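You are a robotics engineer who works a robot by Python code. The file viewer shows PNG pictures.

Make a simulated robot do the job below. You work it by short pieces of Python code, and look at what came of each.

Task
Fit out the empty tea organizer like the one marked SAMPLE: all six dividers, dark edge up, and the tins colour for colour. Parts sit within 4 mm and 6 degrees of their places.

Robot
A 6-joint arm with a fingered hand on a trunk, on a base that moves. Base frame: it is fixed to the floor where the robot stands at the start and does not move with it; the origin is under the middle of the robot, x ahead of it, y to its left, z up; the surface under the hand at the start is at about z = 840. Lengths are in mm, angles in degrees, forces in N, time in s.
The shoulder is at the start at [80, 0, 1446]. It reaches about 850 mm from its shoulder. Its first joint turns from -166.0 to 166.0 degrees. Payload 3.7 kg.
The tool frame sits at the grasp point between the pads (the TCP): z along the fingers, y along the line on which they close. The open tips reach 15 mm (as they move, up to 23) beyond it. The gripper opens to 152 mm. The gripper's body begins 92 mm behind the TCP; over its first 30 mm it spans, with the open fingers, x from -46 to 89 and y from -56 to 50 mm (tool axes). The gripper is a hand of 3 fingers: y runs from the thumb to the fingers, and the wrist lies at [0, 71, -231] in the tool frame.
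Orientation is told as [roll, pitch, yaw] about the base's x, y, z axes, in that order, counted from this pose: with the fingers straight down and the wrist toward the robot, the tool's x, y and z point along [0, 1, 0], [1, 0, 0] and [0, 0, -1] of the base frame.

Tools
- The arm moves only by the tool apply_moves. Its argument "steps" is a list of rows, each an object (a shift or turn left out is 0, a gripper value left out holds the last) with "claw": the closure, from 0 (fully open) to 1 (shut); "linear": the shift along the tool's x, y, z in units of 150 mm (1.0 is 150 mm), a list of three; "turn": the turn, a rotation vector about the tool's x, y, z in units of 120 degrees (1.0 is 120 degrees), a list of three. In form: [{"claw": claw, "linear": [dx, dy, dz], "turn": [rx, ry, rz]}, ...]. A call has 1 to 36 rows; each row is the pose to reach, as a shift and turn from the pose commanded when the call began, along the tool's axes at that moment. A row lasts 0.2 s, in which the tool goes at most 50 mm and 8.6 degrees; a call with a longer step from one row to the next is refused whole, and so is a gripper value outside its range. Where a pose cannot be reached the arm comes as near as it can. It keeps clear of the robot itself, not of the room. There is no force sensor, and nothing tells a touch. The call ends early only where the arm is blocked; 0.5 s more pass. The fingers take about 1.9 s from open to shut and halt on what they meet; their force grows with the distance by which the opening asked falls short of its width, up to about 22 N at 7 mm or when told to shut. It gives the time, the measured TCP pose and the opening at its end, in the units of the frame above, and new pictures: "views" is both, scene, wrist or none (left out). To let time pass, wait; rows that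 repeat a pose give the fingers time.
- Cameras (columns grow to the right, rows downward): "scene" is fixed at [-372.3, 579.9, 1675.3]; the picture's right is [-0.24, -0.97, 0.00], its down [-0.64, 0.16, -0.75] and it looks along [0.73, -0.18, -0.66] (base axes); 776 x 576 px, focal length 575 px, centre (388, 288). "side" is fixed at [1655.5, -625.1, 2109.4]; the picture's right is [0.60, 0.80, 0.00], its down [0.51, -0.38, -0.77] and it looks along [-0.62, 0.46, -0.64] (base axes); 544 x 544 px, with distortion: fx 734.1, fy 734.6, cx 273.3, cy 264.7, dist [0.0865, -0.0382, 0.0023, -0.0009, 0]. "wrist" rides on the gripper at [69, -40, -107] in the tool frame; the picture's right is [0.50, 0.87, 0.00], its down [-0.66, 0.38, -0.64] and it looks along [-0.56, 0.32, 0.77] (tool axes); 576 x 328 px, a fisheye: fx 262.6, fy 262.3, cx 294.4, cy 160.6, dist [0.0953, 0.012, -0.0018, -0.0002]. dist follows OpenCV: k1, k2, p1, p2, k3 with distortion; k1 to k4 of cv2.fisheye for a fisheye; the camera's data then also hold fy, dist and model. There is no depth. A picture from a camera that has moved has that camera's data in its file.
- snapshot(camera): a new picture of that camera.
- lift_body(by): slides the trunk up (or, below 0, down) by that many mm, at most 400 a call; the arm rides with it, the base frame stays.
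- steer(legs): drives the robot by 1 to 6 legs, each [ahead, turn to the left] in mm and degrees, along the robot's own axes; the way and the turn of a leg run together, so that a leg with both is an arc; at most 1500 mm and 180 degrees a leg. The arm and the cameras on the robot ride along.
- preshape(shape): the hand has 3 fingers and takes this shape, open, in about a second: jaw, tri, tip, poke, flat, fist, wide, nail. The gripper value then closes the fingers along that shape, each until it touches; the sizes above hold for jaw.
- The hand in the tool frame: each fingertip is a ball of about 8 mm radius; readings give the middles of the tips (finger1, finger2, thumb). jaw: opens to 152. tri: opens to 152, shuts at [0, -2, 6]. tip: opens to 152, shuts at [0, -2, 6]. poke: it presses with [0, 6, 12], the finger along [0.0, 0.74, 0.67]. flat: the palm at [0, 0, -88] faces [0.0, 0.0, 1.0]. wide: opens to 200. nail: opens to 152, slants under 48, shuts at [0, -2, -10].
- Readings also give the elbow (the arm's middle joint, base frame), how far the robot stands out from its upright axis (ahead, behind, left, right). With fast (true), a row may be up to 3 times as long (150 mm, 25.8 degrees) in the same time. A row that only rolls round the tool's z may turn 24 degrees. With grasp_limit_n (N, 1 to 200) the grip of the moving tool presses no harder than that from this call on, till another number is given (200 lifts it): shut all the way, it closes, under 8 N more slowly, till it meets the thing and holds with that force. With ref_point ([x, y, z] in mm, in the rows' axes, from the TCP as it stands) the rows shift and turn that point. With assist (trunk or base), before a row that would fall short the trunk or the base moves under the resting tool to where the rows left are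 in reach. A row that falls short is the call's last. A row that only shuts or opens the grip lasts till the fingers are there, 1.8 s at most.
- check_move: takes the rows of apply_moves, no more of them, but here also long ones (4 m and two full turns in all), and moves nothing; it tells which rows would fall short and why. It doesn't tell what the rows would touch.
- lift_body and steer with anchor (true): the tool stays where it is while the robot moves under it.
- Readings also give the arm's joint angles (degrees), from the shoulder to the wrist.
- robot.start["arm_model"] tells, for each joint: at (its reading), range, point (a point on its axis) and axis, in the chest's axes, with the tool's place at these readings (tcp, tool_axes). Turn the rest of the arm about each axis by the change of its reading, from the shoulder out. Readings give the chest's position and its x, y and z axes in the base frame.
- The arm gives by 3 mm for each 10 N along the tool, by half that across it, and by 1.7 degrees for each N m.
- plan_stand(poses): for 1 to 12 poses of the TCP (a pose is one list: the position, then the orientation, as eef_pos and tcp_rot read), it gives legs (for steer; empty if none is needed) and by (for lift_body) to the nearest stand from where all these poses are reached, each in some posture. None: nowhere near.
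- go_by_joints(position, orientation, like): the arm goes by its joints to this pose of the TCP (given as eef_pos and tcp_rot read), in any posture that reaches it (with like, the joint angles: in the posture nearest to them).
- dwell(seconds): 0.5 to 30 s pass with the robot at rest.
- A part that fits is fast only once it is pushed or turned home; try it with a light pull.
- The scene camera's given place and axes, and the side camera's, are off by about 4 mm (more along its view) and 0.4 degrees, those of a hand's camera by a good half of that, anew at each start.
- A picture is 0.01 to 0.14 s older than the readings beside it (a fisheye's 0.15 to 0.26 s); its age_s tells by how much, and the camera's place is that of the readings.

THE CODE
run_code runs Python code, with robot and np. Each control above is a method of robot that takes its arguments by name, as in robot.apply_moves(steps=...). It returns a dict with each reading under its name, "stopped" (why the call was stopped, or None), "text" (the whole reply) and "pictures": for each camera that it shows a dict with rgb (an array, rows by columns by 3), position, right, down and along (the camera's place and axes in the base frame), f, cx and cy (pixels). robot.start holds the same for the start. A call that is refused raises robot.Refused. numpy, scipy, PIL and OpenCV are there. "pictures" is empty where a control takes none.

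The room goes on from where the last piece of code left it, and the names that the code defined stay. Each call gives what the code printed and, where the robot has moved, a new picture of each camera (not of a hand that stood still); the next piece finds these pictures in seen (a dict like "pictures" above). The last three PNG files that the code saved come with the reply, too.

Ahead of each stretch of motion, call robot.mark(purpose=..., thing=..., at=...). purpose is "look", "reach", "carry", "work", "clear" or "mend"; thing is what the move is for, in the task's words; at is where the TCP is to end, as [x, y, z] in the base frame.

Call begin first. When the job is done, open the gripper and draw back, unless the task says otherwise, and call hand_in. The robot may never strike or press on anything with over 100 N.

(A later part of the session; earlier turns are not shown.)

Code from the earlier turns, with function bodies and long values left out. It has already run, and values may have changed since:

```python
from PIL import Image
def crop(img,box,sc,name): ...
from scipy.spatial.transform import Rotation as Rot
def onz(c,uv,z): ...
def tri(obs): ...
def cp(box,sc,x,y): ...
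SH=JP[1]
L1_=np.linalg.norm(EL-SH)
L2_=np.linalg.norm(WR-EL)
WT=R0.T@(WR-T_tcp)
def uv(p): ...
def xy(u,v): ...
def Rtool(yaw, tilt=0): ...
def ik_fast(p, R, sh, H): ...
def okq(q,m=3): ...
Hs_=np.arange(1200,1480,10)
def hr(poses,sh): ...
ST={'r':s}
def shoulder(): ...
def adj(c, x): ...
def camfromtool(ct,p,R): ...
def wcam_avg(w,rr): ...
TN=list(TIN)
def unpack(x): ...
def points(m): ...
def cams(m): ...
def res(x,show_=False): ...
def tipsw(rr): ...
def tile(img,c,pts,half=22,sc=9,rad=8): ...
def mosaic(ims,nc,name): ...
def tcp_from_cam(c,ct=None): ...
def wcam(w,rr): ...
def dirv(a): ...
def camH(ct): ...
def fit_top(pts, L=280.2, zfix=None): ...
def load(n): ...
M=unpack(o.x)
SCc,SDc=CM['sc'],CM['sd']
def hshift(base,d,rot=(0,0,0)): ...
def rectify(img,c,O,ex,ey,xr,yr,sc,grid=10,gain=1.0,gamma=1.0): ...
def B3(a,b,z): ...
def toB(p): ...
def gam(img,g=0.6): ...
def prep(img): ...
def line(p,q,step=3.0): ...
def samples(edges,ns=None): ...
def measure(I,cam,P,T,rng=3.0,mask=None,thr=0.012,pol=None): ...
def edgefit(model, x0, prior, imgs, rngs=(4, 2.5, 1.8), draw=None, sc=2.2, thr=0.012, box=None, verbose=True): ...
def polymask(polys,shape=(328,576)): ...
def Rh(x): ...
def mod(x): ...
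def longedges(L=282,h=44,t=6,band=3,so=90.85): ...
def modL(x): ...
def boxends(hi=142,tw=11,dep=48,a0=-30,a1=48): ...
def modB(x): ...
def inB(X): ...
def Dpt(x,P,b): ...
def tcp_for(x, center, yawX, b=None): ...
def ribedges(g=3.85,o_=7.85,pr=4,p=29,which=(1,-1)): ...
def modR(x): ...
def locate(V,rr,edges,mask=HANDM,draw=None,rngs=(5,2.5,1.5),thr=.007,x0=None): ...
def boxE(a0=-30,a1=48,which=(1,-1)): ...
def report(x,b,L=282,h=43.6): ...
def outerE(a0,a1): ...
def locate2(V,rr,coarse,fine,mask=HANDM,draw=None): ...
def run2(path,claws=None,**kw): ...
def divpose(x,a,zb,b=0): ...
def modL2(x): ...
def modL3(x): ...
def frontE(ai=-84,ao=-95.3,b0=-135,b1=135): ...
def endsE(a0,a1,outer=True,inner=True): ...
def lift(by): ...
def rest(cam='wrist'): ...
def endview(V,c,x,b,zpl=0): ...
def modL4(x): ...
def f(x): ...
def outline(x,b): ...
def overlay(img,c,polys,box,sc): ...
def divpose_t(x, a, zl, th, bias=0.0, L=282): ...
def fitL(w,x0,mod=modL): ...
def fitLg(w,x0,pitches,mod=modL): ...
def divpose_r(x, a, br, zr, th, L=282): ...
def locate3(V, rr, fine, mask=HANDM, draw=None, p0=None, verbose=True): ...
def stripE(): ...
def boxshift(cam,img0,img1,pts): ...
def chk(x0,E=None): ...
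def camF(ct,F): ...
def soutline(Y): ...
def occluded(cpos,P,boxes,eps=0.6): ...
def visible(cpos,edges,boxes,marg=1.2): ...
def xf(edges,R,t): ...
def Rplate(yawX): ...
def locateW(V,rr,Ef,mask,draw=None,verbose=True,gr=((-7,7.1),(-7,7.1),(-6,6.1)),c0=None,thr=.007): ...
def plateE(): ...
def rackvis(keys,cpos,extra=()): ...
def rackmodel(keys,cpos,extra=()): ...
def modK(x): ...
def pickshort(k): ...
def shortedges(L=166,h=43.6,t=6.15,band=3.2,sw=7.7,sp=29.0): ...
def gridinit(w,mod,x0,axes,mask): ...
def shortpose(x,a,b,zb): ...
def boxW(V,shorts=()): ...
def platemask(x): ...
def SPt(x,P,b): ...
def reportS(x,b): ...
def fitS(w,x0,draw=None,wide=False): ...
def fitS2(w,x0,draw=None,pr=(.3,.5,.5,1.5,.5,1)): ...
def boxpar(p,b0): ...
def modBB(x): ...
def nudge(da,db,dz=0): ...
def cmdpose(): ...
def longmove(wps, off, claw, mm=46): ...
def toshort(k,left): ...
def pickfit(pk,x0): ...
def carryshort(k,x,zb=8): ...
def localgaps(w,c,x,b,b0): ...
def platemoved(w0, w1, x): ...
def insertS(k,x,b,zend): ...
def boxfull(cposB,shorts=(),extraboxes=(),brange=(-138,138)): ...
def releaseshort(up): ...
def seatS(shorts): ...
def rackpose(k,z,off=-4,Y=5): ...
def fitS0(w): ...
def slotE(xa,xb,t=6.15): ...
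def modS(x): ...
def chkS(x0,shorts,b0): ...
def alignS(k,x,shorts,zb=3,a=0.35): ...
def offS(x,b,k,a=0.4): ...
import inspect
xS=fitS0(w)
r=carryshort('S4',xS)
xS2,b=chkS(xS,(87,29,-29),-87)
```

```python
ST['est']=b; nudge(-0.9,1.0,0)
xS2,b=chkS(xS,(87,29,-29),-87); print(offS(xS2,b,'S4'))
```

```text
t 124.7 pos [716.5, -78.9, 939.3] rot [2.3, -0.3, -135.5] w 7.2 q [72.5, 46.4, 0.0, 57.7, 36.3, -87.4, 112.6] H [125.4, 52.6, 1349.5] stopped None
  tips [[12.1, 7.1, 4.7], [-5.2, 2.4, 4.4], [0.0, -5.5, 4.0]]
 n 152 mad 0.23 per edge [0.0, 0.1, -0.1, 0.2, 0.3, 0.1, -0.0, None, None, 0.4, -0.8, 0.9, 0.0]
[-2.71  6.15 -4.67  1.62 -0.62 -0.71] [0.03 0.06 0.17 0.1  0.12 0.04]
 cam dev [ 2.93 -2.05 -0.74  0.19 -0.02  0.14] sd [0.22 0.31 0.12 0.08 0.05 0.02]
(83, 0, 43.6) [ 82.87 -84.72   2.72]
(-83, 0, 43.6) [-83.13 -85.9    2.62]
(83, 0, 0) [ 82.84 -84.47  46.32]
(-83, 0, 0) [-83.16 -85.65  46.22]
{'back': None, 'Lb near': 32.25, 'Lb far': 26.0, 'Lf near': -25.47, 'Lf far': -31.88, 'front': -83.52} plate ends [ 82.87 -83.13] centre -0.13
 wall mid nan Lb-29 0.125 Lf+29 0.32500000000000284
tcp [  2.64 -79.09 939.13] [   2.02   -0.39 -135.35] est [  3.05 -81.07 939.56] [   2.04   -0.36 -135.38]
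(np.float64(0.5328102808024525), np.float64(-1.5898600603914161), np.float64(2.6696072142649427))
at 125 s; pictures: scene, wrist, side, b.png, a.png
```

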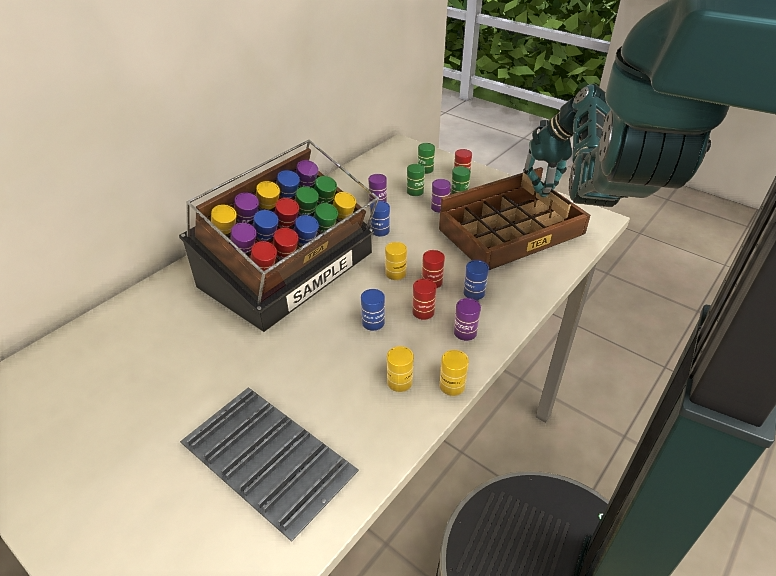

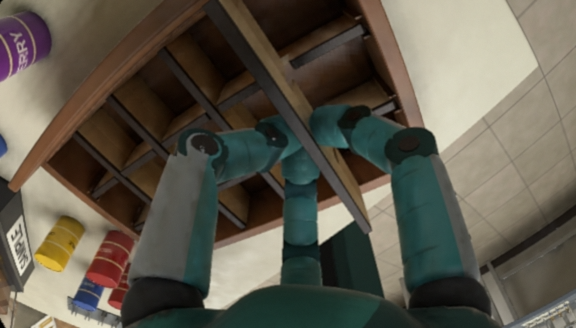

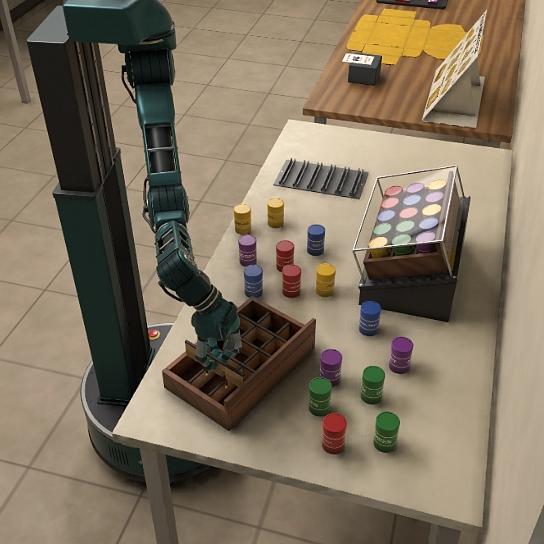

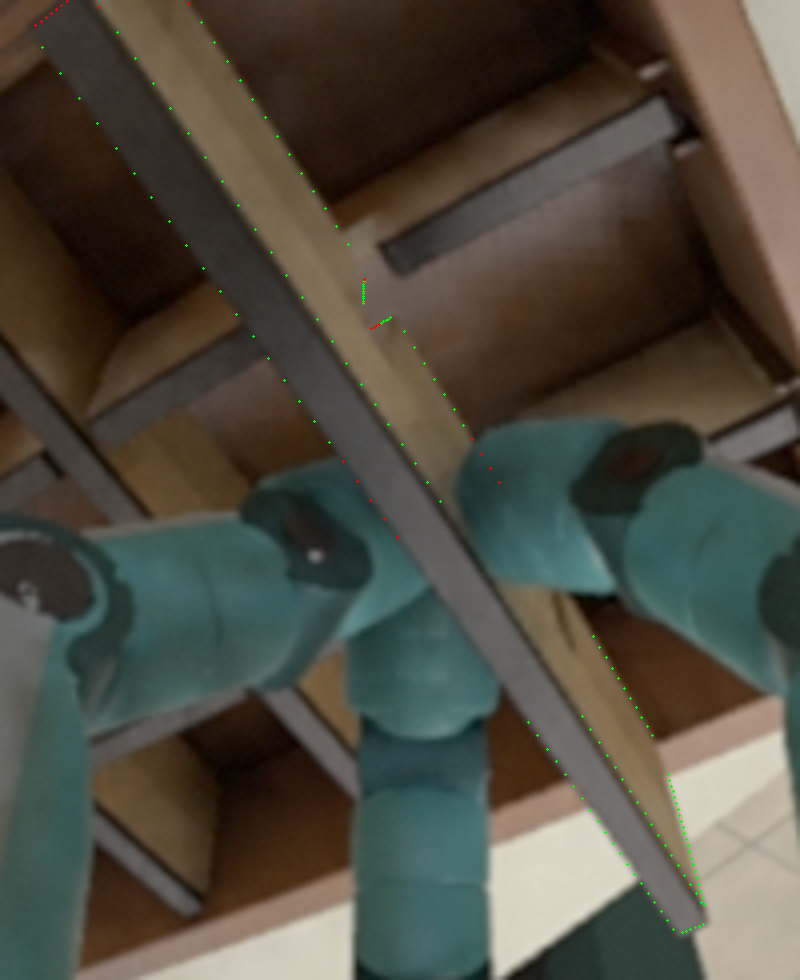

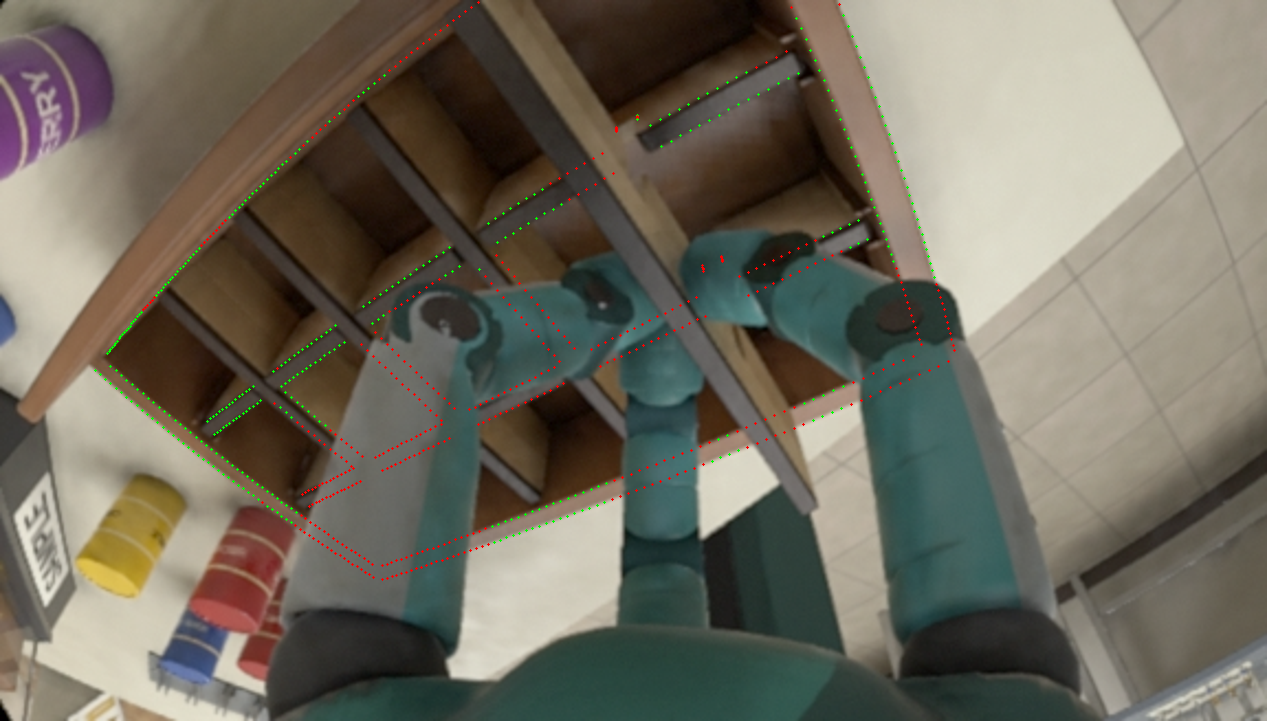

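```python
ok=insertS('S4',xS2,b,-42); print(ok)
```

```text
t 125.7 pos [716.5, -79.6, 923.7] rot [2.3, -0.3, -135.5] w 7.2 q [72.6, 46.4, 0.0, 57.4, 36.4, -87.1, 112.4] H [126.3, 53.0, 1334.7] stopped None
  tips [[12.1, 7.1, 4.7], [-5.2, 2.4, 4.4], [0.0, -5.5, 4.0]]
band shift px near, far (np.float64(0.2105576561926274), np.float64(0.06707467009279677), np.int64(22), np.int64(18))
t 126.6 pos [715.4, -79.2, 895.4] rot [2.3, -0.3, -135.5] w 7.2 q [72.6, 46.4, 0.0, 57.2, 36.4, -87.0, 112.3] H [126.4, 52.6, 1307.1] stopped None
  tips [[12.1, 7.1, 4.7], [-5.2, 2.4, 4.4], [0.0, -5.5, 4.0]]
band shift px near, far (np.float64(0.05018945784065209), np.float64(-2.075900434956857), np.int64(22), np.int64(19))
False
at 127 s; pictures: scene, wrist, side
```

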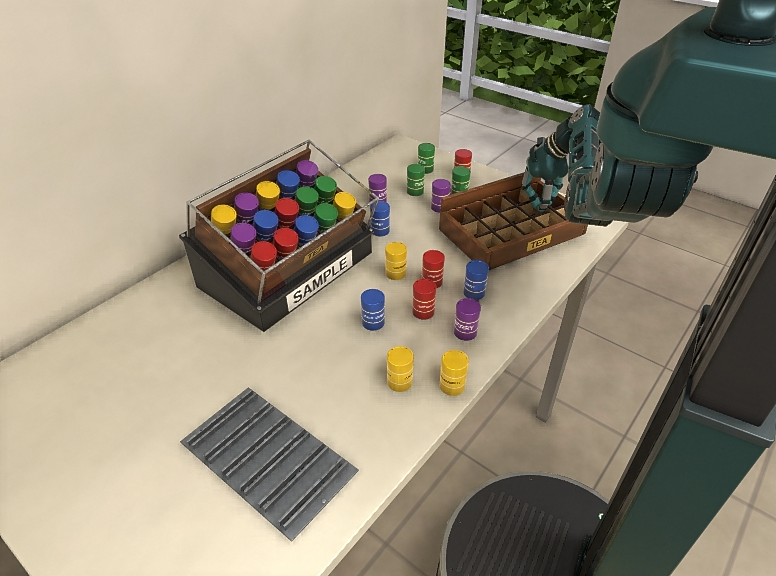

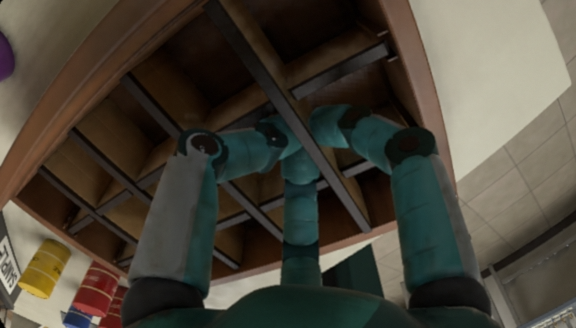

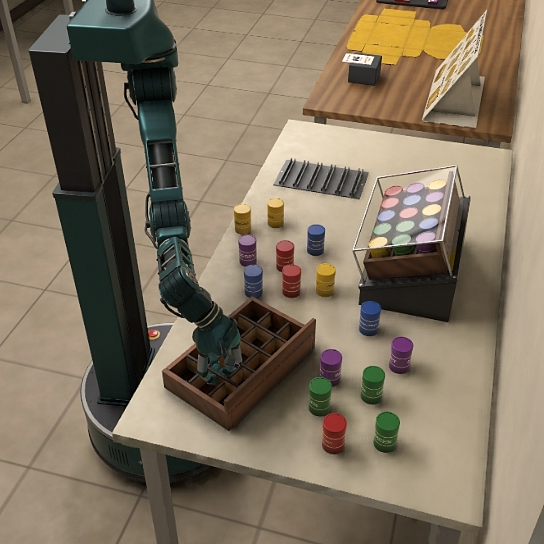

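```python
print(Hs_, L1_, L2_, WT, SH)
TP={n:np.array(M['tin'][i][:2]) for i,n in enumerate(TN)}; print(TP)
CA={'b':58.4,'m':0.4,'f':-57.6}; CB={1:116,2:58,3:0,4:-58,5:-116}
def cell(k,z=0): return B3(CA[k[0]],CB[int(k[1])],z)
PAT=dict(zip([r+str(c) for r in 'bmf' for c in range(1,6)],'YPYBP'+'PBRGG'+'RRBGY'))
sh=shoulder(); print(sh)
for k in PAT:
    print(k,PAT[k],np.round(cell(k)[:2]),' '.join('%d:%s'%(y,hr([(cell(k,z),Rtool(y)) for z in (918,995)],sh)) for y in (105,120,135,150,-90,-105,-120,-135,-150)))
```

```text
[1200 1210 1220 1230 1240 1250 1260 1270 1280 1290 1300 1310 1320 1330 1340 1350 1360 1370 1380 1390 1400 1410 1420 1430 1440 1450 1460 1470] 343.1671604335123 264.03940993722887 [   0.    70.7 -230.5] [79.9  0.   0.1]
{'Y1': array([266.92, 298.25]), 'Y2': array([299.16, 389.82]), 'P1': array([391.14, 227.84]), 'B1': array([464.53, 402.1 ]), 'R1': array([469.73, 293.35]), 'B2': array([501.48, 167.85]), 'R2': array([558.17, 245.86]), 'Y3': array([607.04, 317.39]), 'B3': array([777.73, 312.49]), 'P2': array([907.06, 288.51]), 'P3': array([841.33, 137.08]), 'G1': array([934.14, 177.69]), 'G2': array([890.78,  65.4 ]), 'G3': array([1042.8 ,  115.06]), 'R3': array([982.48,  26.94])}
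[181.3  110.78]
b1 Y [720. 121.] 105:1290-1440 120:1260-1470 135:1280-1470 150:1290-1470 -90:1340-1410 -105:1280-1450 -120:1260-1470 -135:1280-1470 -150:1290-1470
b2 P [735.  65.] 105:1240-1420 120:1250-1450 135:1260-1470 150:1280-1470 -90:1330-1360 -105:1280-1400 -120:1230-1440 -135:1250-1460 -150:1270-1470
b3 Y [750.   9.] 105:1200-1390 120:1220-1420 135:1240-1450 150:1250-1460 -90:   --     -105:1240-1330 -120:1200-1380 -135:1210-1410 -150:1240-1440
b4 B [765. -47.] 105:1200-1340 120:1200-1380 135:1200-1410 150:1220-1420 -90:   --     -105:   --     -120:1200-1270 -135:1200-1340 -150:1200-1380
b5 P [ 780. -103.] 105:1200-1230 120:1200-1300 135:1200-1340 150:1300-1350 -90:   --     -105:   --     -120:   --     -135:   --     -150:1200-1260
m1 P [664. 106.] 105:1360-1470 120:1320-1470 135:1330-1470 150:1340-1470 -90:1420-1470 -105:1360-1470 -120:1310-1470 -135:1330-1470 -150:1340-1470
m2 B [679.  50.] 105:1320-1470 120:1310-1470 135:1320-1470 150:1330-1470 -90:1420-1460 -105:1370-1470 -120:1310-1470 -135:1310-1470 -150:1320-1470
m3 R [694.  -6.] 105:1270-1470 120:1290-1470 135:1300-1470 150:1310-1470 -90:1400-1400 -105:1360-1440 -120:1300-1470 -135:1280-1470 -150:1290-1470
m4 G [709. -62.] 105:1240-1450 120:1260-1470 135:1280-1470 150:1340-1470 -90:   --     -105:1330-1360 -120:1270-1400 -135:1230-1440 -150:1260-1470
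m5 G [ 724. -118.] 105:1200-1400 120:1220-1430 135:1240-1440 150:   --     -90:   --     -105:   --     -120:1200-1300 -135:1200-1360 -150:1200-1400
f1 R [608.  91.] 105:1400-1470 120:1350-1470 135:1360-1470 150:1360-1470 -90:1470-1470 -105:1420-1470 -120:1370-1470 -135:1360-1470 -150:1360-1470
f2 R [623.  35.] 105:1360-1470 120:1350-1470 135:1350-1470 150:1360-1470 -90:   --     -105:1430-1470 -120:1370-1470 -135:1340-1470 -150:1350-1470
f3 B [638. -21.] 105:1320-1470 120:1330-1470 135:1340-1470 150:1350-1470 -90:1470-1470 -105:1430-1470 -120:1370-1470 -135:1320-1470 -150:1330-1470
f4 G [653. -77.] 105:1300-1470 120:1310-1470 135:1320-1470 150:   --     -90:   --     -105:1410-1450 -120:1360-1470 -135:1300-1470 -150:1300-1470
f5 Y [ 668. -133.] 105:1270-1470 120:1280-1470 135:1290-1470 150:   --     -90:   --     -105:   --     -120:1320-1410 -135:1270-1440 -150:1260-1470
at 127 s; pictures: none, as the robot has not moved
```

```python
def okp(p2,zs,R,sh,H): return all(okq(ik_fast(np.array([*p2,z]),R,sh,H)) for z in zs)
RY={y:Rtool(y) for y in range(-360,361,5)}
def tinok(n,sh,H,sign,zs=(908,992)):
    az=np.degrees(np.arctan2(*(TP[n]-sh)[::-1]))
    for ps in (150,140,160,130,120,165):
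        y=int(round((az+sign*ps)/5)*5)
        if okp(TP[n],zs,RY[y],sh,H): return True
    return False
for (u,v) in [(-20,210),(-100,210),(-200,210),(-300,210),(-200,280),(-300,280),(-400,280),(-100,280),(-100,350),(-200,350),(-300,350),(-100,420),(0,420),(-200,420),(-50,460)]:
    sh=np.array(xy(u,v))
    for sign,yb in ((1,135),(-1,-105)):
      for H in (1400,1470):
        t=[n for n in TP if tinok(n,sh,H,sign)]
        cs=[k for k in PAT if any(okp(cell(k)[:2],(918,990),RY[y],sh,H) for y in ((yb,) if k[0]=='b' else ((120,135,150,105) if sign>0 else (-120,-135,-105,-150,-165))))]
        print((u,v),sign,H,' '.join(t),'|',' '.join(cs))
```

```text
(-20, 210) 1 1400 Y2 P1 B1 R1 B2 R2 Y3 | b1 b2 b3 b4 m1 m2 m3 m4 m5 f1 f2 f3 f4 f5
(-20, 210) 1 1470 Y1 Y2 P1 B1 R1 B2 R2 Y3 | b1 b2 m1 m2 m3 m4 f1 f2 f3 f4 f5
(-20, 210) -1 1400 Y2 B1 R1 B2 R2 Y3 | b1 m1 m2 m3 m4 m5 f1 f2 f3 f4 f5
(-20, 210) -1 1470 Y1 Y2 P1 B1 R1 B2 R2 Y3 | m1 m2 m3 m4 f1 f2 f3 f4 f5
(-100, 210) 1 1400 Y1 Y2 P1 B1 R1 B2 R2 Y3 B3 | b1 b2 b3 b4 b5 m1 m2 m3 m4 m5 f1 f2 f3 f4 f5
(-100, 210) 1 1470 Y1 Y2 P1 B1 R1 B2 R2 Y3 | b1 b2 b3 b4 m1 m2 m3 m4 m5 f1 f2 f3 f4 f5
(-100, 210) -1 1400 Y1 Y2 P1 B1 R1 B2 R2 Y3 B3 | b1 b2 b3 b4 m1 m2 m3 m4 m5 f1 f2 f3 f4 f5
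(-100, 210) -1 1470 Y1 Y2 P1 B1 R1 B2 R2 Y3 | b1 b2 m1 m2 m3 m4 m5 f1 f2 f3 f4 f5
(-200, 210) 1 1400 Y1 Y2 P1 B1 R1 B2 R2 Y3 B3 P3 G2 | b1 b2 b3 b4 b5 m1 m2 m3 m4 m5 f1 f2 f3 f4 f5
(-200, 210) 1 1470 Y1 Y2 P1 B1 R1 B2 R2 Y3 | b1 b2 b3 b4 b5 m1 m2 m3 m4 m5 f1 f2 f3 f4 f5
(-200, 210) -1 1400 Y1 Y2 P1 B1 R1 B2 R2 Y3 B3 P3 G2 | b1 b2 b3 b4 b5 m1 m2 m3 m4 m5 f1 f2 f3 f4 f5
(-200, 210) -1 1470 Y1 Y2 P1 B1 R1 B2 R2 Y3 | b1 b2 b3 b4 b5 m1 m2 m3 m4 m5 f1 f2 f3 f4 f5
(-300, 210) 1 1400 Y1 Y2 P1 B1 R1 B2 R2 Y3 B3 P3 G2 | b1 b2 b3 b4 b5 m1 m2 m3 m4 m5 f3 f4 f5
(-300, 210) 1 1470 Y1 Y2 P1 B1 R1 B2 R2 Y3 P3 G2 | b1 b2 b3 b4 b5 m1 m2 m3 m4 m5 f1 f2 f3 f4 f5
(-300, 210) -1 1400 Y1 Y2 P1 B1 R1 B2 R2 Y3 B3 P3 G2 | b1 b2 b3 b4 b5 m1 m2 m3 m4 m5 f1 f2 f3 f4 f5
(-300, 210) -1 1470 Y1 Y2 P1 B1 R1 B2 R2 Y3 P3 G2 | b1 b2 b3 b4 b5 m1 m2 m3 m4 m5 f1 f2 f3 f4 f5
(-200, 280) 1 1400 Y1 Y2 B1 R1 R2 Y3 B3 P3 G2 | b1 b2 b3 b4 b5 m1 m2 m3 m4 m5 f1 f2 f3 f4 f5
(-200, 280) 1 1470 Y1 Y2 P1 B1 R1 B2 R2 Y3 B3 P3 G2 | b1 b2 b3 b4 b5 m1 m2 m3 m4 m5 f1 f2 f3 f4 f5
(-200, 280) -1 1400 Y1 Y2 B1 R1 R2 Y3 B3 P3 G1 G2 | b1 b2 m1 m2 m3 m4 m5 f1 f2 f3 f4 f5
(-200, 280) -1 1470 Y1 Y2 P1 B1 R1 B2 R2 Y3 B3 P3 G2 | b1 b2 b3 b4 b5 m1 m2 m3 m4 m5 f1 f2 f3 f4 f5
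(-300, 280) 1 1400 Y1 Y2 P1 B1 R1 B2 R2 Y3 B3 P3 G1 G2 R3 | b3 b4 b5 m2 m3 m4 m5 f4 f5
(-300, 280) 1 1470 Y1 Y2 P1 B1 R1 B2 R2 Y3 B3 P3 G2 | b1 b2 b3 b4 b5 m1 m2 m3 m4 m5 f1 f2 f3 f4 f5
(-300, 280) -1 1400 Y1 Y2 P1 B1 R1 B2 R2 Y3 B3 P3 G1 G2 R3 | b1 b2 b3 m1 m2 m3 m4 m5 f1 f2 f3 f4 f5
(-300, 280) -1 1470 Y1 Y2 P1 B1 R1 B2 R2 Y3 B3 P3 G2 | b1 b2 b3 b4 b5 m1 m2 m3 m4 m5 f1 f2 f3 f4 f5
(-400, 280) 1 1400 Y1 Y2 P1 B1 R1 B2 R2 Y3 B3 P3 G1 G2 R3 | b5 m4 m5
(-400, 280) 1 1470 Y1 Y2 P1 B1 R1 B2 R2 Y3 B3 P3 G1 G2 R3 | b3 b4 b5 m2 m3 m4 m5 f3 f4 f5
(-400, 280) -1 1400 Y1 Y2 P1 B1 R1 B2 R2 Y3 B3 P3 G1 G2 R3 | b1 b2 b3 b4 m1 m2 m3 m4 m5 f1
(-400, 280) -1 1470 Y1 Y2 P1 B1 R1 B2 R2 Y3 B3 P3 G1 G2 R3 | b1 b2 b3 b4 b5 m1 m2 m3 m4 m5 f1 f2 f3 f4 f5
(-100, 280) 1 1400 Y2 B1 R1 R2 Y3 B3 P3 G2 | b1 b2 b3 b4 b5 m1 m2 m3 m4 m5 f1 f2 f3 f4 f5
(-100, 280) 1 1470 Y1 Y2 P1 B1 R1 B2 R2 Y3 B3 P3 | b1 b2 b3 b4 b5 m1 m2 m3 m4 m5 f1 f2 f3 f4 f5
(-100, 280) -1 1400 Y2 B1 R1 R2 Y3 B3 P3 G2 | b1 b2 b3 b4 b5 m1 m2 m3 m4 m5 f1 f2 f3 f4 f5
(-100, 280) -1 1470 Y1 Y2 P1 B1 R1 B2 R2 Y3 B3 P3 | b1 b2 b3 b4 m1 m2 m3 m4 m5 f1 f2 f3 f4 f5
(-100, 350) 1 1400 Y2 B1 R2 Y3 B3 P2 P3 G1 G2 | b1 b2 b3 b4 b5 m1 m2 m3 m4 m5 f1 f2 f3 f4 f5
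(-100, 350) 1 1470 Y1 Y2 P1 B1 R1 B2 R2 Y3 B3 P3 G2 | b1 b2 b3 b4 b5 m1 m2 m3 m4 m5 f1 f2 f3 f4 f5
(-100, 350) -1 1400 Y2 B1 R2 Y3 B3 P2 P3 G1 G2 | m1 m2 m3 m4 m5 f1 f2 f3 f4 f5
(-100, 350) -1 1470 Y1 Y2 P1 B1 R1 B2 R2 Y3 B3 P3 G2 | b1 b2 b3 b4 m1 m2 m3 m4 m5 f1 f2 f3 f4 f5
(-200, 350) 1 1400 Y1 Y2 B1 R1 R2 Y3 B3 P2 P3 G1 G2 R3 | b1 b2 b3 b4 b5 m1 m2 m3 m4 m5 f3 f4 f5
(-200, 350) 1 1470 Y1 Y2 P1 B1 R1 B2 R2 Y3 B3 P2 P3 G1 G2 | b1 b2 b3 b4 b5 m1 m2 m3 m4 m5 f1 f2 f3 f4 f5
(-200, 350) -1 1400 Y1 Y2 B1 R1 R2 Y3 B3 P2 P3 G1 G2 R3 | m1 m2 m3 m4 m5 f3 f4 f5
(-200, 350) -1 1470 Y1 Y2 P1 B1 R1 B2 R2 Y3 B3 P2 P3 G1 G2 | b1 b2 b3 m1 m2 m3 m4 m5 f1 f2 f3 f4 f5
(-300, 350) 1 1400 Y1 Y2 P1 B1 R1 R2 Y3 B3 P2 P3 G1 G2 G3 R3 | b3 b4 b5 m3 m4 m5
(-300, 350) 1 1470 Y1 Y2 P1 B1 R1 B2 R2 Y3 B3 P2 P3 G1 G2 R3 | b1 b2 b3 b4 b5 m1 m2 m3 m4 m5 f1 f2 f3 f4 f5
(-300, 350) -1 1400 Y1 Y2 P1 B1 R1 R2 Y3 B3 P2 P3 G1 G2 G3 R3 | b1 m1 m4 m5
(-300, 350) -1 1470 Y1 Y2 P1 B1 R1 B2 R2 Y3 B3 P2 P3 G1 G2 R3 | b1 b2 b3 m1 m2 m3 m4 m5 f1 f2 f3 f4 f5
(-100, 420) 1 1400 B1 Y3 B3 P2 P3 G1 G2 R3 | b1 b2 b3 b4 m1 m2 m3 m4 m5 f2 f3 f4 f5
(-100, 420) 1 1470 Y1 Y2 B1 R1 B2 R2 Y3 B3 P2 P3 G1 G2 | b1 b2 b3 b4 m1 m2 m3 m4 m5 f1 f2 f3 f4 f5
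(-100, 420) -1 1400 Y3 B3 P2 P3 G1 G2 R3 | m1 m2 m3 m4 m5 f2 f3 f4 f5
(-100, 420) -1 1470 Y1 Y2 B1 R1 B2 R2 Y3 B3 P2 P3 G1 G2 | m1 m2 m3 m4 m5 f1 f2 f3 f4 f5
(0, 420) 1 1400 Y3 B3 P2 P3 G1 G2 | b1 b2 b3 m1 m2 m3 m4 m5 f1 f2 f3 f4 f5
(0, 420) 1 1470 Y2 B1 R1 B2 R2 Y3 B3 P3 | b1 b2 b3 b4 m1 m2 m3 m4 m5 f1 f2 f3 f4 f5
(0, 420) -1 1400 Y3 B3 P2 P3 G1 G2 | m1 m2 m3 m4 m5 f1 f2 f3 f4 f5
(0, 420) -1 1470 Y2 B1 R1 B2 R2 Y3 B3 P3 | b3 m1 m2 m3 m4 m5 f1 f2 f3 f4 f5
(-200, 420) 1 1400 Y1 Y2 B1 Y3 B3 P2 P3 G1 G2 G3 R3 | b1 b2 b3 b4 b5 m3 m4 m5 f4 f5
(-200, 420) 1 1470 Y1 Y2 P1 B1 R1 R2 Y3 B3 P2 P3 G1 G2 R3 | b1 b2 b3 b4 b5 m1 m2 m3 m4 m5 f1 f2 f3 f4 f5
(-200, 420) -1 1400 Y1 Y2 B1 Y3 B3 P2 P3 G1 G2 G3 R3 | m3 m4 m5
(-200, 420) -1 1470 Y1 Y2 P1 B1 R1 R2 Y3 B3 P2 P3 G1 G2 R3 | b1 m1 m2 m3 m4 m5 f1 f2 f3 f4 f5
(-50, 460) 1 1400 B3 P2 P3 G1 G2 | b1 b2 b3 m1 m2 m3 m4 m5 f1 f2 f3 f4 f5
(-50, 460) 1 1470 Y1 Y2 B1 B2 R2 Y3 B3 P2 P3 G1 G2 | b1 b2 b3 m1 m2 m3 m4 m5 f1 f2 f3 f4 f5
(-50, 460) -1 1400 B3 P2 P3 G1 G2 | m1 m2 m3 m4 m5 f1 f2 f3 f4 f5
(-50, 460) -1 1470 Y1 Y2 B1 B2 R2 Y3 B3 P2 P3 G1 G2 | m1 m2 m3 m4 m5 f1 f2 f3 f4 f5
at 127 s; pictures: none, as the robot has not moved
```

```python
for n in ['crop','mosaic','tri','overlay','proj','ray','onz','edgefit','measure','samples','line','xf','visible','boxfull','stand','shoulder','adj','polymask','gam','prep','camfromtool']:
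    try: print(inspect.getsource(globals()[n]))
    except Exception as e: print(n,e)
print(ST['r']['text'])
sc=rest('scene'); sd=rest('side')
crop(sc['rgb'],(170,130,410,340),5).save('a.png'); crop(sd['rgb'],(300,150,490,350),5).save('b.png')
```

```text
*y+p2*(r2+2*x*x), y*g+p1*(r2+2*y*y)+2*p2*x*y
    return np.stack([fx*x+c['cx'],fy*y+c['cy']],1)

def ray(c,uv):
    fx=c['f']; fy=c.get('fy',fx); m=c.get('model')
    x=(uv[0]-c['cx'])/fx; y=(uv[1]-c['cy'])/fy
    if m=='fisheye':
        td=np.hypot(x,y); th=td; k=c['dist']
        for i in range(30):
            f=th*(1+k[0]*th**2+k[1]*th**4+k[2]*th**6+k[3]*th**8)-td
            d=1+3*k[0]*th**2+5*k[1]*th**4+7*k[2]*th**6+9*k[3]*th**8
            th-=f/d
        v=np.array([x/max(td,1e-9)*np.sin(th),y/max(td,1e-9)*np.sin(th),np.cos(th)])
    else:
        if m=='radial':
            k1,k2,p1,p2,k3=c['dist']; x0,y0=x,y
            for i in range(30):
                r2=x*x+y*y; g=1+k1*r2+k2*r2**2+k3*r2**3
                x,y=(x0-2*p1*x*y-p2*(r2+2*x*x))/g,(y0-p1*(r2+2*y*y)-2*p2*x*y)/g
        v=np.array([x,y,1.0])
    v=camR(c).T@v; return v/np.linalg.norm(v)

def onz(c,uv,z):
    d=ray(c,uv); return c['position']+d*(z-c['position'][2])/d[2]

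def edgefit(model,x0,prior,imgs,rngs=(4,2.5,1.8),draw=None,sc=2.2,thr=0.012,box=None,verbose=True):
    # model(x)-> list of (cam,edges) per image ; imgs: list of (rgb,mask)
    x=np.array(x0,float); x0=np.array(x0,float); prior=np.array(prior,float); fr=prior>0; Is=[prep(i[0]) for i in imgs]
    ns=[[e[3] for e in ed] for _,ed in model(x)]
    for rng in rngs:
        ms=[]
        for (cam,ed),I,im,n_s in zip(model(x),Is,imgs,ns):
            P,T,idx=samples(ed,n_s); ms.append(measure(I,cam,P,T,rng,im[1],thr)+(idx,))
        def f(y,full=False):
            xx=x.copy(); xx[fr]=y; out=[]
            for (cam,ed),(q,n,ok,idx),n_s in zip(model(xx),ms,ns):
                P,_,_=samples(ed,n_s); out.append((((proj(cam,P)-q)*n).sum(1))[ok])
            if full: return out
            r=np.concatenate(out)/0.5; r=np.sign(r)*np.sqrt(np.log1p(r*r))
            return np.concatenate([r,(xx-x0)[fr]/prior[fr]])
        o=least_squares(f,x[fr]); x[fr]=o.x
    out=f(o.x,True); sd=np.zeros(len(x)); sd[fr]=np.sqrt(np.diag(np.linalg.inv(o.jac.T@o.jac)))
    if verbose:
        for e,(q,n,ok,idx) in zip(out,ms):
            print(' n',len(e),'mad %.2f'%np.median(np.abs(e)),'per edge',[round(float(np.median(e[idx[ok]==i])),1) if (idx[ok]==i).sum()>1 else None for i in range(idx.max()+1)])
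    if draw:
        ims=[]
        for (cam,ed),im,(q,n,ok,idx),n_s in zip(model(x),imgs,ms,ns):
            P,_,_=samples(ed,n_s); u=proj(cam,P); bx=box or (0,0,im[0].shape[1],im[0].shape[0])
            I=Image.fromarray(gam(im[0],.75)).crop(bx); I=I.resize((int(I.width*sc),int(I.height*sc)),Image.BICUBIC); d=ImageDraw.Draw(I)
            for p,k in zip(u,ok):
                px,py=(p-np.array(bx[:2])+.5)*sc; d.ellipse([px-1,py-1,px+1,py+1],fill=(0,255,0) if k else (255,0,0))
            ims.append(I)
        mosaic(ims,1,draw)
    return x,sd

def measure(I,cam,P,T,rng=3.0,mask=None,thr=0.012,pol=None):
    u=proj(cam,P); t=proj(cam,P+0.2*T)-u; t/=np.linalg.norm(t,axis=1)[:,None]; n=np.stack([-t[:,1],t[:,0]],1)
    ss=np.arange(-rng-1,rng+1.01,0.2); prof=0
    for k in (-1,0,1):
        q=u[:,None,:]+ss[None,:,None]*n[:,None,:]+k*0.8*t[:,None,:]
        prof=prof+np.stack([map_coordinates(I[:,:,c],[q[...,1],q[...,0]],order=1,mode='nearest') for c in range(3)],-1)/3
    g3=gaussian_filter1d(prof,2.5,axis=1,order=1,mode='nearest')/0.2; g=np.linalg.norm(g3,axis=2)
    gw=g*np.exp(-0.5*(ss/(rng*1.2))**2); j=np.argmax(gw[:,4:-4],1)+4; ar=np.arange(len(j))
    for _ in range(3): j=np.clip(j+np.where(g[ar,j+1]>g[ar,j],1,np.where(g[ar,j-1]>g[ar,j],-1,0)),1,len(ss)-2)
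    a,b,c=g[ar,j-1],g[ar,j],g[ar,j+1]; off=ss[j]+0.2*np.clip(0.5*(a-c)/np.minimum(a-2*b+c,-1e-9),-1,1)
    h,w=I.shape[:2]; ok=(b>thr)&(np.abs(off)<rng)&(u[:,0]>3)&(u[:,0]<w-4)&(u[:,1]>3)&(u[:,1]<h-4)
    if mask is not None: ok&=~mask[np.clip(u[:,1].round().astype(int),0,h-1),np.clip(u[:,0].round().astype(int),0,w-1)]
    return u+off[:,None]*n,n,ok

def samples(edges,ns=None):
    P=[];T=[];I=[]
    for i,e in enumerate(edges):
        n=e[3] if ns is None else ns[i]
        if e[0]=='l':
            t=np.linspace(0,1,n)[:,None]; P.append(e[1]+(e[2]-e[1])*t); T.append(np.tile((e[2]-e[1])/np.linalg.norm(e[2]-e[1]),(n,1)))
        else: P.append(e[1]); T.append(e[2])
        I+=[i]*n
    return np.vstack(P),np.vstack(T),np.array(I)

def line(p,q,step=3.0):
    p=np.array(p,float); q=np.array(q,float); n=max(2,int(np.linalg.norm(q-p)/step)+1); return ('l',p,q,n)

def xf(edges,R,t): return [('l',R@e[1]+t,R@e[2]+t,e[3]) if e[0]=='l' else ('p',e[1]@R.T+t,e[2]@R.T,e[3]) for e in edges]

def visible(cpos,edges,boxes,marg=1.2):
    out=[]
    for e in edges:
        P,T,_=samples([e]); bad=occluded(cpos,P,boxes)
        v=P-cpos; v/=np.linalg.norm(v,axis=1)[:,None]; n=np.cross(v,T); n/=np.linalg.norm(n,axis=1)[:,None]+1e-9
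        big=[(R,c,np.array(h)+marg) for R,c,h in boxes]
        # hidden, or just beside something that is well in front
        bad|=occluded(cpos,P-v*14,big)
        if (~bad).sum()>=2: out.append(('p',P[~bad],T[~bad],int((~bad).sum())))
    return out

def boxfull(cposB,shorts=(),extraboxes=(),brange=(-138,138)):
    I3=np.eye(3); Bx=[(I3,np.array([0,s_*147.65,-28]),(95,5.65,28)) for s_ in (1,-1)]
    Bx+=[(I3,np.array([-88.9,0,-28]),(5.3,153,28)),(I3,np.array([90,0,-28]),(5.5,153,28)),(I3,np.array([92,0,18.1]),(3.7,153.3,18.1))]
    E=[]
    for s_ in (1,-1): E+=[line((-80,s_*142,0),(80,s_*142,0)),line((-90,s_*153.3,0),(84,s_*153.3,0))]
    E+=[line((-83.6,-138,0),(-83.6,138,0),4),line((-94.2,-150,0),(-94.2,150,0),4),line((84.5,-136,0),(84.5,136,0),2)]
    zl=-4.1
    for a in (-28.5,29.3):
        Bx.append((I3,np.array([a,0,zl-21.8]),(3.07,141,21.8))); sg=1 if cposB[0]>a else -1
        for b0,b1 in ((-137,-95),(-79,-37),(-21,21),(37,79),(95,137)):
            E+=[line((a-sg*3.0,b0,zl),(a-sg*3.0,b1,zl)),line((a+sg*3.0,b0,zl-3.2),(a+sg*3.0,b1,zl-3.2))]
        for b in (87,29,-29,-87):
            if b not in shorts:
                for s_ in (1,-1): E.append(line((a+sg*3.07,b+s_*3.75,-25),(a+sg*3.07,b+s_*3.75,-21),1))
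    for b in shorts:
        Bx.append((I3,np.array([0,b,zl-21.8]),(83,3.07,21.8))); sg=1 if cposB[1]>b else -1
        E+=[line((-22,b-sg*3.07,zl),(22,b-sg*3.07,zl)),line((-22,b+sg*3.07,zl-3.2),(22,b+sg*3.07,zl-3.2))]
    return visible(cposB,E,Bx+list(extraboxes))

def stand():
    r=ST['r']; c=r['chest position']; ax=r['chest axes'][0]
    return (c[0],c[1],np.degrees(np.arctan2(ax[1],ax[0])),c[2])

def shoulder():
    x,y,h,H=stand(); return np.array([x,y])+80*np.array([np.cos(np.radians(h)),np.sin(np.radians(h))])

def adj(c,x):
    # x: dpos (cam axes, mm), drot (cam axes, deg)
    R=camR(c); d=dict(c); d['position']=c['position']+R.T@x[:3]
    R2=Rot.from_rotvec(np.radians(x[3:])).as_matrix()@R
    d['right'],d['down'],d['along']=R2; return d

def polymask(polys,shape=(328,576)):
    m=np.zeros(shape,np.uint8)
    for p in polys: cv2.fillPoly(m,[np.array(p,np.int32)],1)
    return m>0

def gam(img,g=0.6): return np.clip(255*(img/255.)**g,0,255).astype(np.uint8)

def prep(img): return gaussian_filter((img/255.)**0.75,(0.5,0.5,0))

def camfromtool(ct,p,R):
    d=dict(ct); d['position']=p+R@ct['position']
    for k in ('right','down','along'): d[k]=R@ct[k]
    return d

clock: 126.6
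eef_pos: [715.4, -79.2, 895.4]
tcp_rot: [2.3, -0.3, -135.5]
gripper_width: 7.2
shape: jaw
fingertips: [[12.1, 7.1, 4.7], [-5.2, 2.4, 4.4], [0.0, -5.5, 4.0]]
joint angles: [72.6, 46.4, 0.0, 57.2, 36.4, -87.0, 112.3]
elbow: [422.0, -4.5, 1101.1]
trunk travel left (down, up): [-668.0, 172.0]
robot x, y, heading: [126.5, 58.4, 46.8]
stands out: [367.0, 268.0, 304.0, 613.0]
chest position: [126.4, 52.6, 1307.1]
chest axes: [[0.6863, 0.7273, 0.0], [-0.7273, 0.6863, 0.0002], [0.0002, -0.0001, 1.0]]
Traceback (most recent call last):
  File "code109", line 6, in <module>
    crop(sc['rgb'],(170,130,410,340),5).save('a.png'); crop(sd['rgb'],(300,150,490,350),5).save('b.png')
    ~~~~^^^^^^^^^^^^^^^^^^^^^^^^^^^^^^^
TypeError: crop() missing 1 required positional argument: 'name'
at 127 s; pictures: none, as the robot has not moved
```

```python
def cr(img,box,s,name,g=1):
    I=Image.fromarray(gam(img,g)).crop(box); I=I.resize((int(I.width*s),int(I.height*s)),Image.BICUBIC); I.save(name); return I
cr(sc['rgb'],(170,130,410,340),5,'a.png'); cr(sd['rgb'],(300,150,490,350),5,'b.png');
```

```text
at 127 s; pictures: a.png, b.png
```

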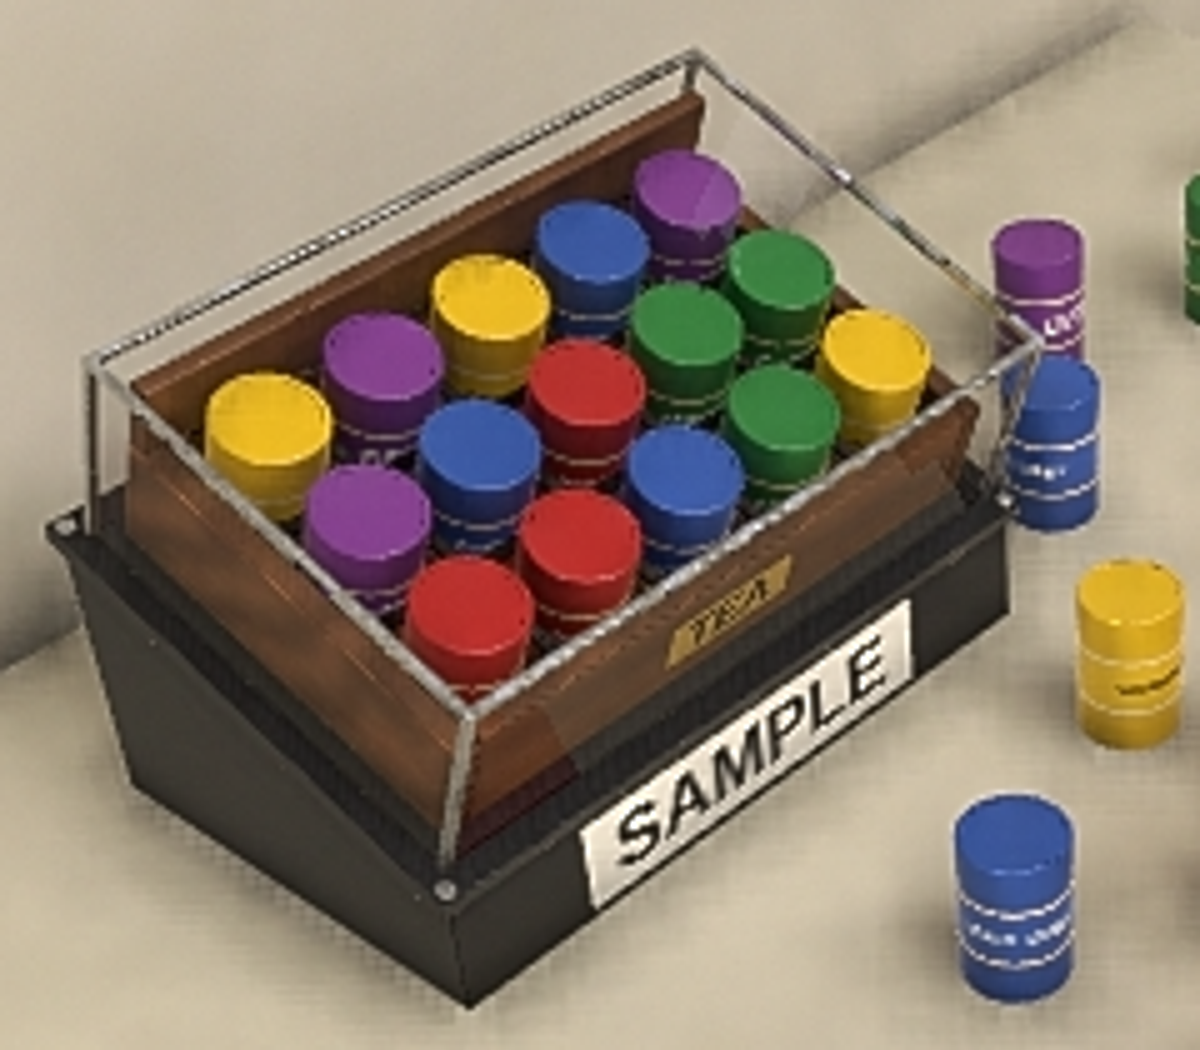

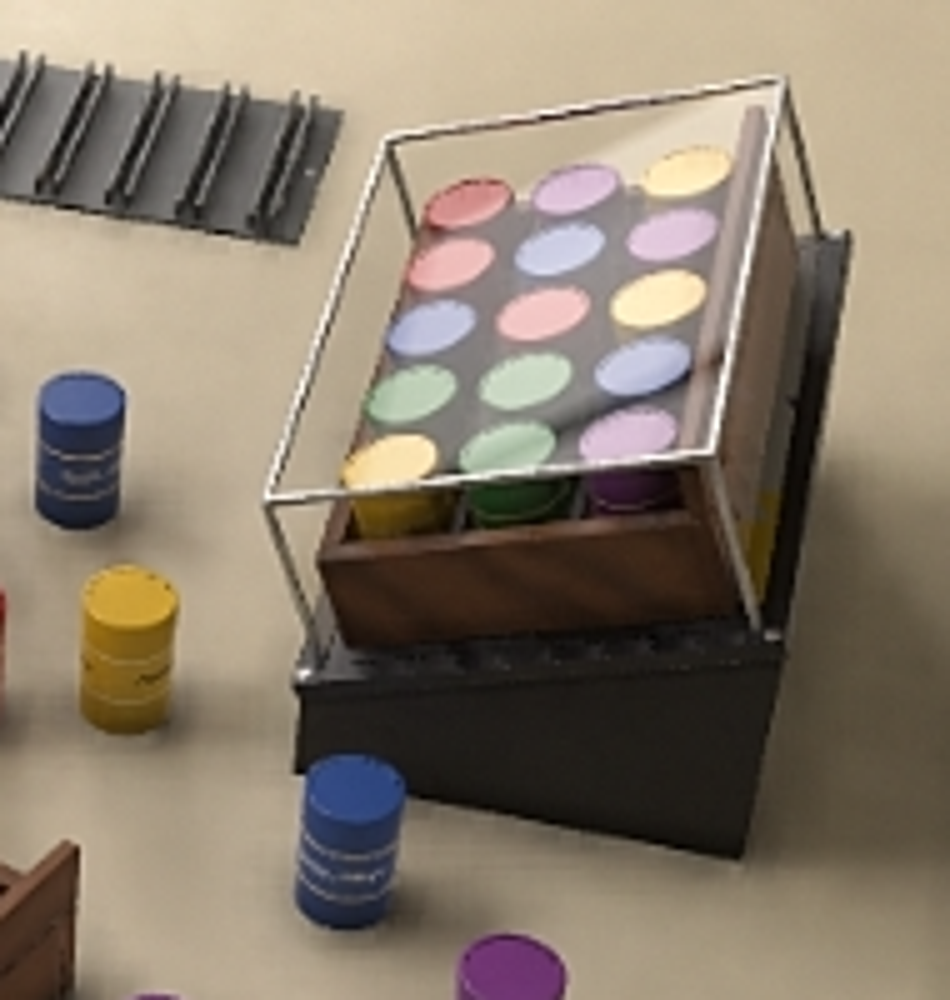

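```python
A=((170,130),5); Bq=((300,150),5)
CASE={}
for n,pa,pb in [('FL',(468,714),(388,142)),('FR',(1040,342),(269,498)),('BL',(93,360),(783,78)),('BR',(695,53),(712,456)),('fr',(1004,499),(302,679)),('fr0',(1008,612),(296,772))]:
    X,e=tri([(SCc,cp(*A,*pa)),(SDc,cp(*Bq,*pb))]); CASE[n]=X; print(n,X,uv(X),e)
for n in ('Y3','B3','B1','P2'): print(n,uv(TP[n]))
print(M['tin'][0], [k for k in M])
# hand outline as seen now
cr(sc['rgb'],(480,80,660,240),6,'a.png',.8); cr(sd['rgb'],(150,240,290,400),6,'b.png',.8);
```

```text
FL [ 477.09  602.56 1003.54] [187.61 745.32] [array([0.1, 0. ]), array([ 0.1, -0. ])]
FR [ 671.86  342.75 1004.95] [-137.08  741.68] [array([-0.6, -0.3]), array([-0.5,  0.2])]
BL [ 635.18  721.79 1077.36] [185.96 943.31] [array([-0.4, -0.3]), array([-0.3,  0.2])]
BR [ 832.91  461.87 1076.17] [-140.62  941.96] [array([-0., -0.]), array([-0.,  0.])]
fr [698.94 352.49 904.39] [-145.84  769.09] [array([0.4, 0.2]), array([ 0.4, -0.2])]
fr0 [698.41 353.4  840.19] [-144.8   769.22] [array([-0.1, -0.1]), array([-0.1,  0. ])]
Y3 [-117.74  674.81]
B3 [-225.54  807.25]
B1 [ 36.22 613.32]
P2 [-323.29  895.25]
[266.92 298.25] ['sc', 'sd', 'w', 'wv', 'tin', 'zt', 'zd', 'z0', 'LL', 'LS', 'div', 'box']
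at 127 s; pictures: a.png, b.png
```

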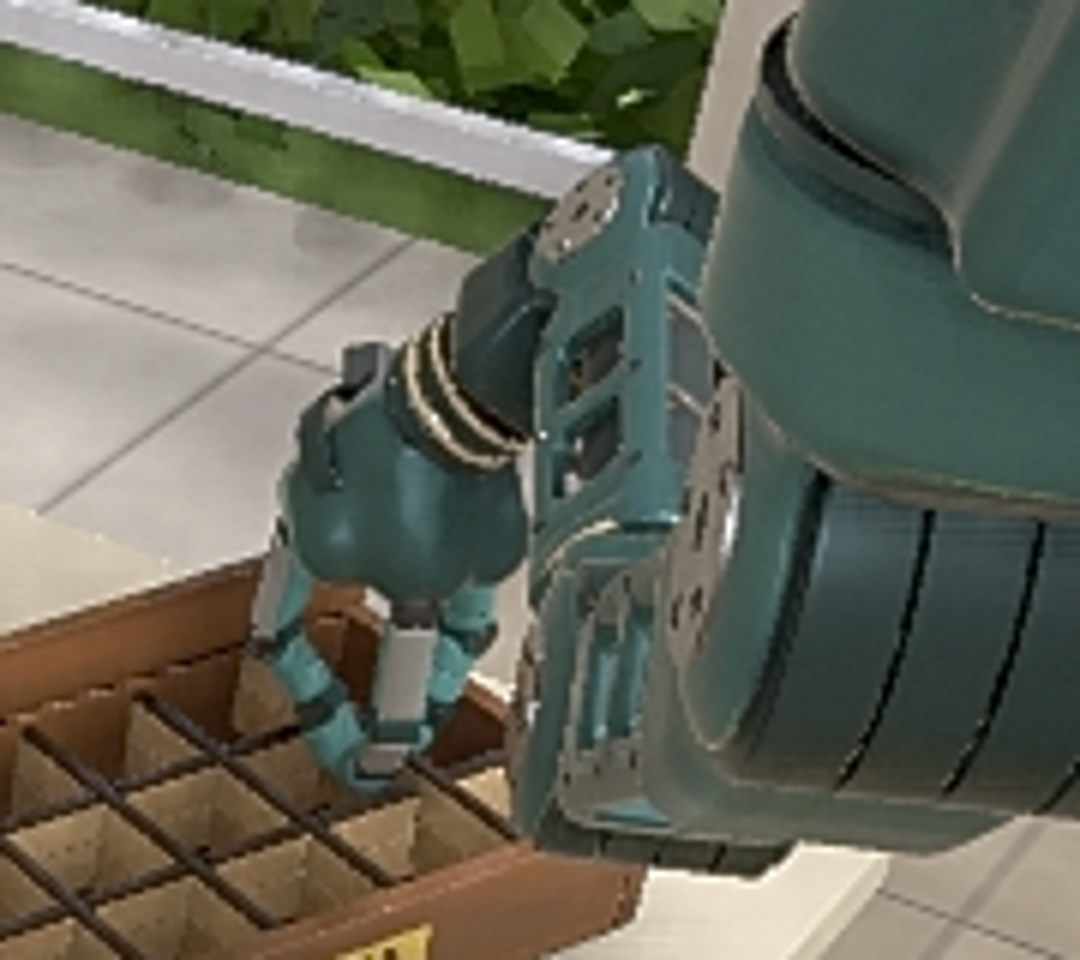

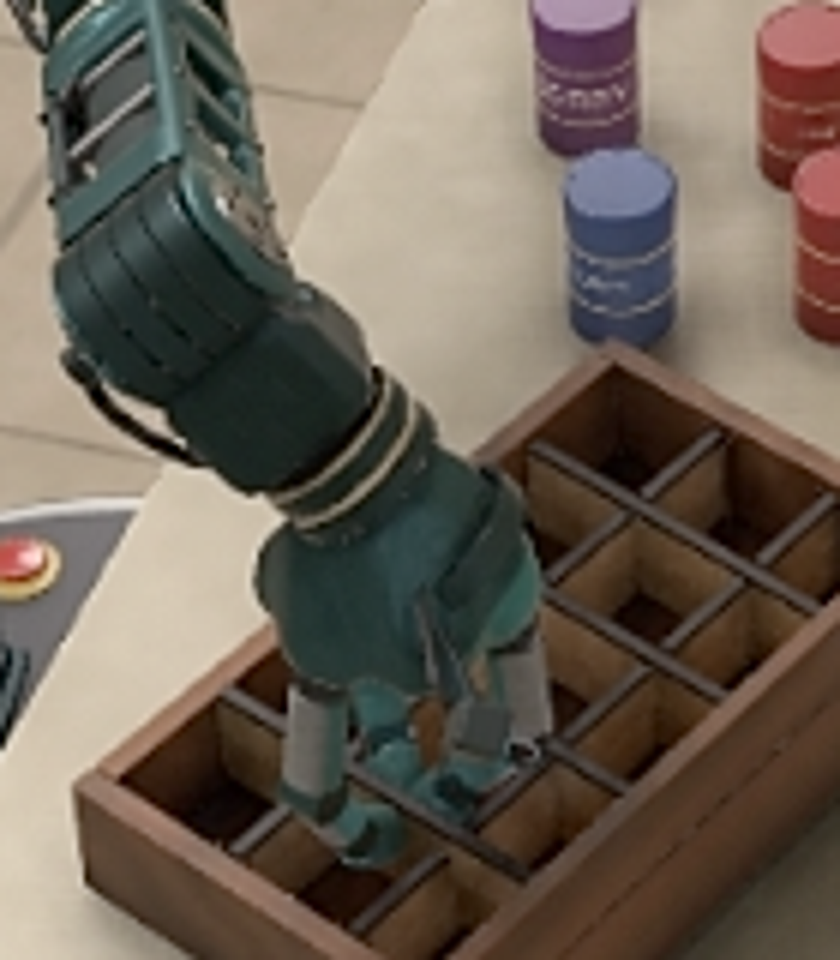

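```python
leg=onz(SCc,np.array([543,420.]),0); print('leg',leg,uv(leg), uv(onz(SDc,np.array([168,540.]),300)))
def Rt(yaw,tilt=0):
    # fingers lean toward the camera's side (yaw+120) by tilt
    return Rot.from_rotvec(np.radians(tilt)*np.array([*dirv(yaw+30),0])).as_matrix()@Rtool(yaw)
print(Rt(-105,8)[:,2],dirv(15))
def marg(q):
    if q is None: return -99
    return min(q[4]+115,172-abs(q[5]),q[2]-18,147-q[2],q[1]+62,(q[6]-1030)/3)
def best(p2,zs,yaws,sh,H,tilt=0):
    return max((min(marg(ik_fast(np.array([*p2,z]),Rt(y,tilt),sh,H)) for z in zs),y) for y in yaws)
H=1475
for u in (-280,-320,-360):
  for v in (260,290,320,350):
    sh=xy(u,v); az=lambda p:np.degrees(np.arctan2(*(p-sh)[::-1]))
    t={n:best(TP[n],(1005,) if n in('G3','P2','R3','G1') else (908,1000),az(TP[n])-np.array([120,135,150,162]),sh,H)[0] for n in TP}
    c={k:best(cell(k)[:2],(918,1000),(-105,) if k[0]=='b' else (-120,),sh,H,8 if k[0]=='b' else 0)[0] for k in PAT}
    print((u,v),{k:round(x) for k,x in {**t,**c}.items() if x<5})
```

```text
leg [ 682.43 -243.64   -0.  ] [-608.73  393.09] [-590.27  383.54]
[ 0.13  0.04 -0.99] [0.97 0.26]
(-280, 260) {'P2': -99, 'G3': -99}
(-280, 290) {'G3': -99, 'f5': 1}
(-280, 320) {'G3': -99, 'b5': 5, 'm5': 4, 'f4': 3, 'f5': -2}
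(-280, 350) {'b5': 1, 'm4': 5, 'm5': 0, 'f4': -1, 'f5': -7}
(-320, 260) {'P2': -99, 'G3': -99}
(-320, 290) {'G3': -99, 'f5': 3}
(-320, 320) {'m5': 5, 'f5': -1}
(-320, 350) {'b5': 2, 'm5': 1, 'f2': 4, 'f4': 2, 'f5': -6}
(-360, 260) {'P2': -99, 'G3': -99, 'f1': 4}
(-360, 290) {'G3': -99, 'f1': 2}
(-360, 320) {'f1': 1, 'f5': 2}
(-360, 350) {'b5': 4, 'm5': 4, 'f1': -2, 'f2': 3, 'f3': 4, 'f5': -4}
at 127 s; pictures: none, as the robot has not moved
```

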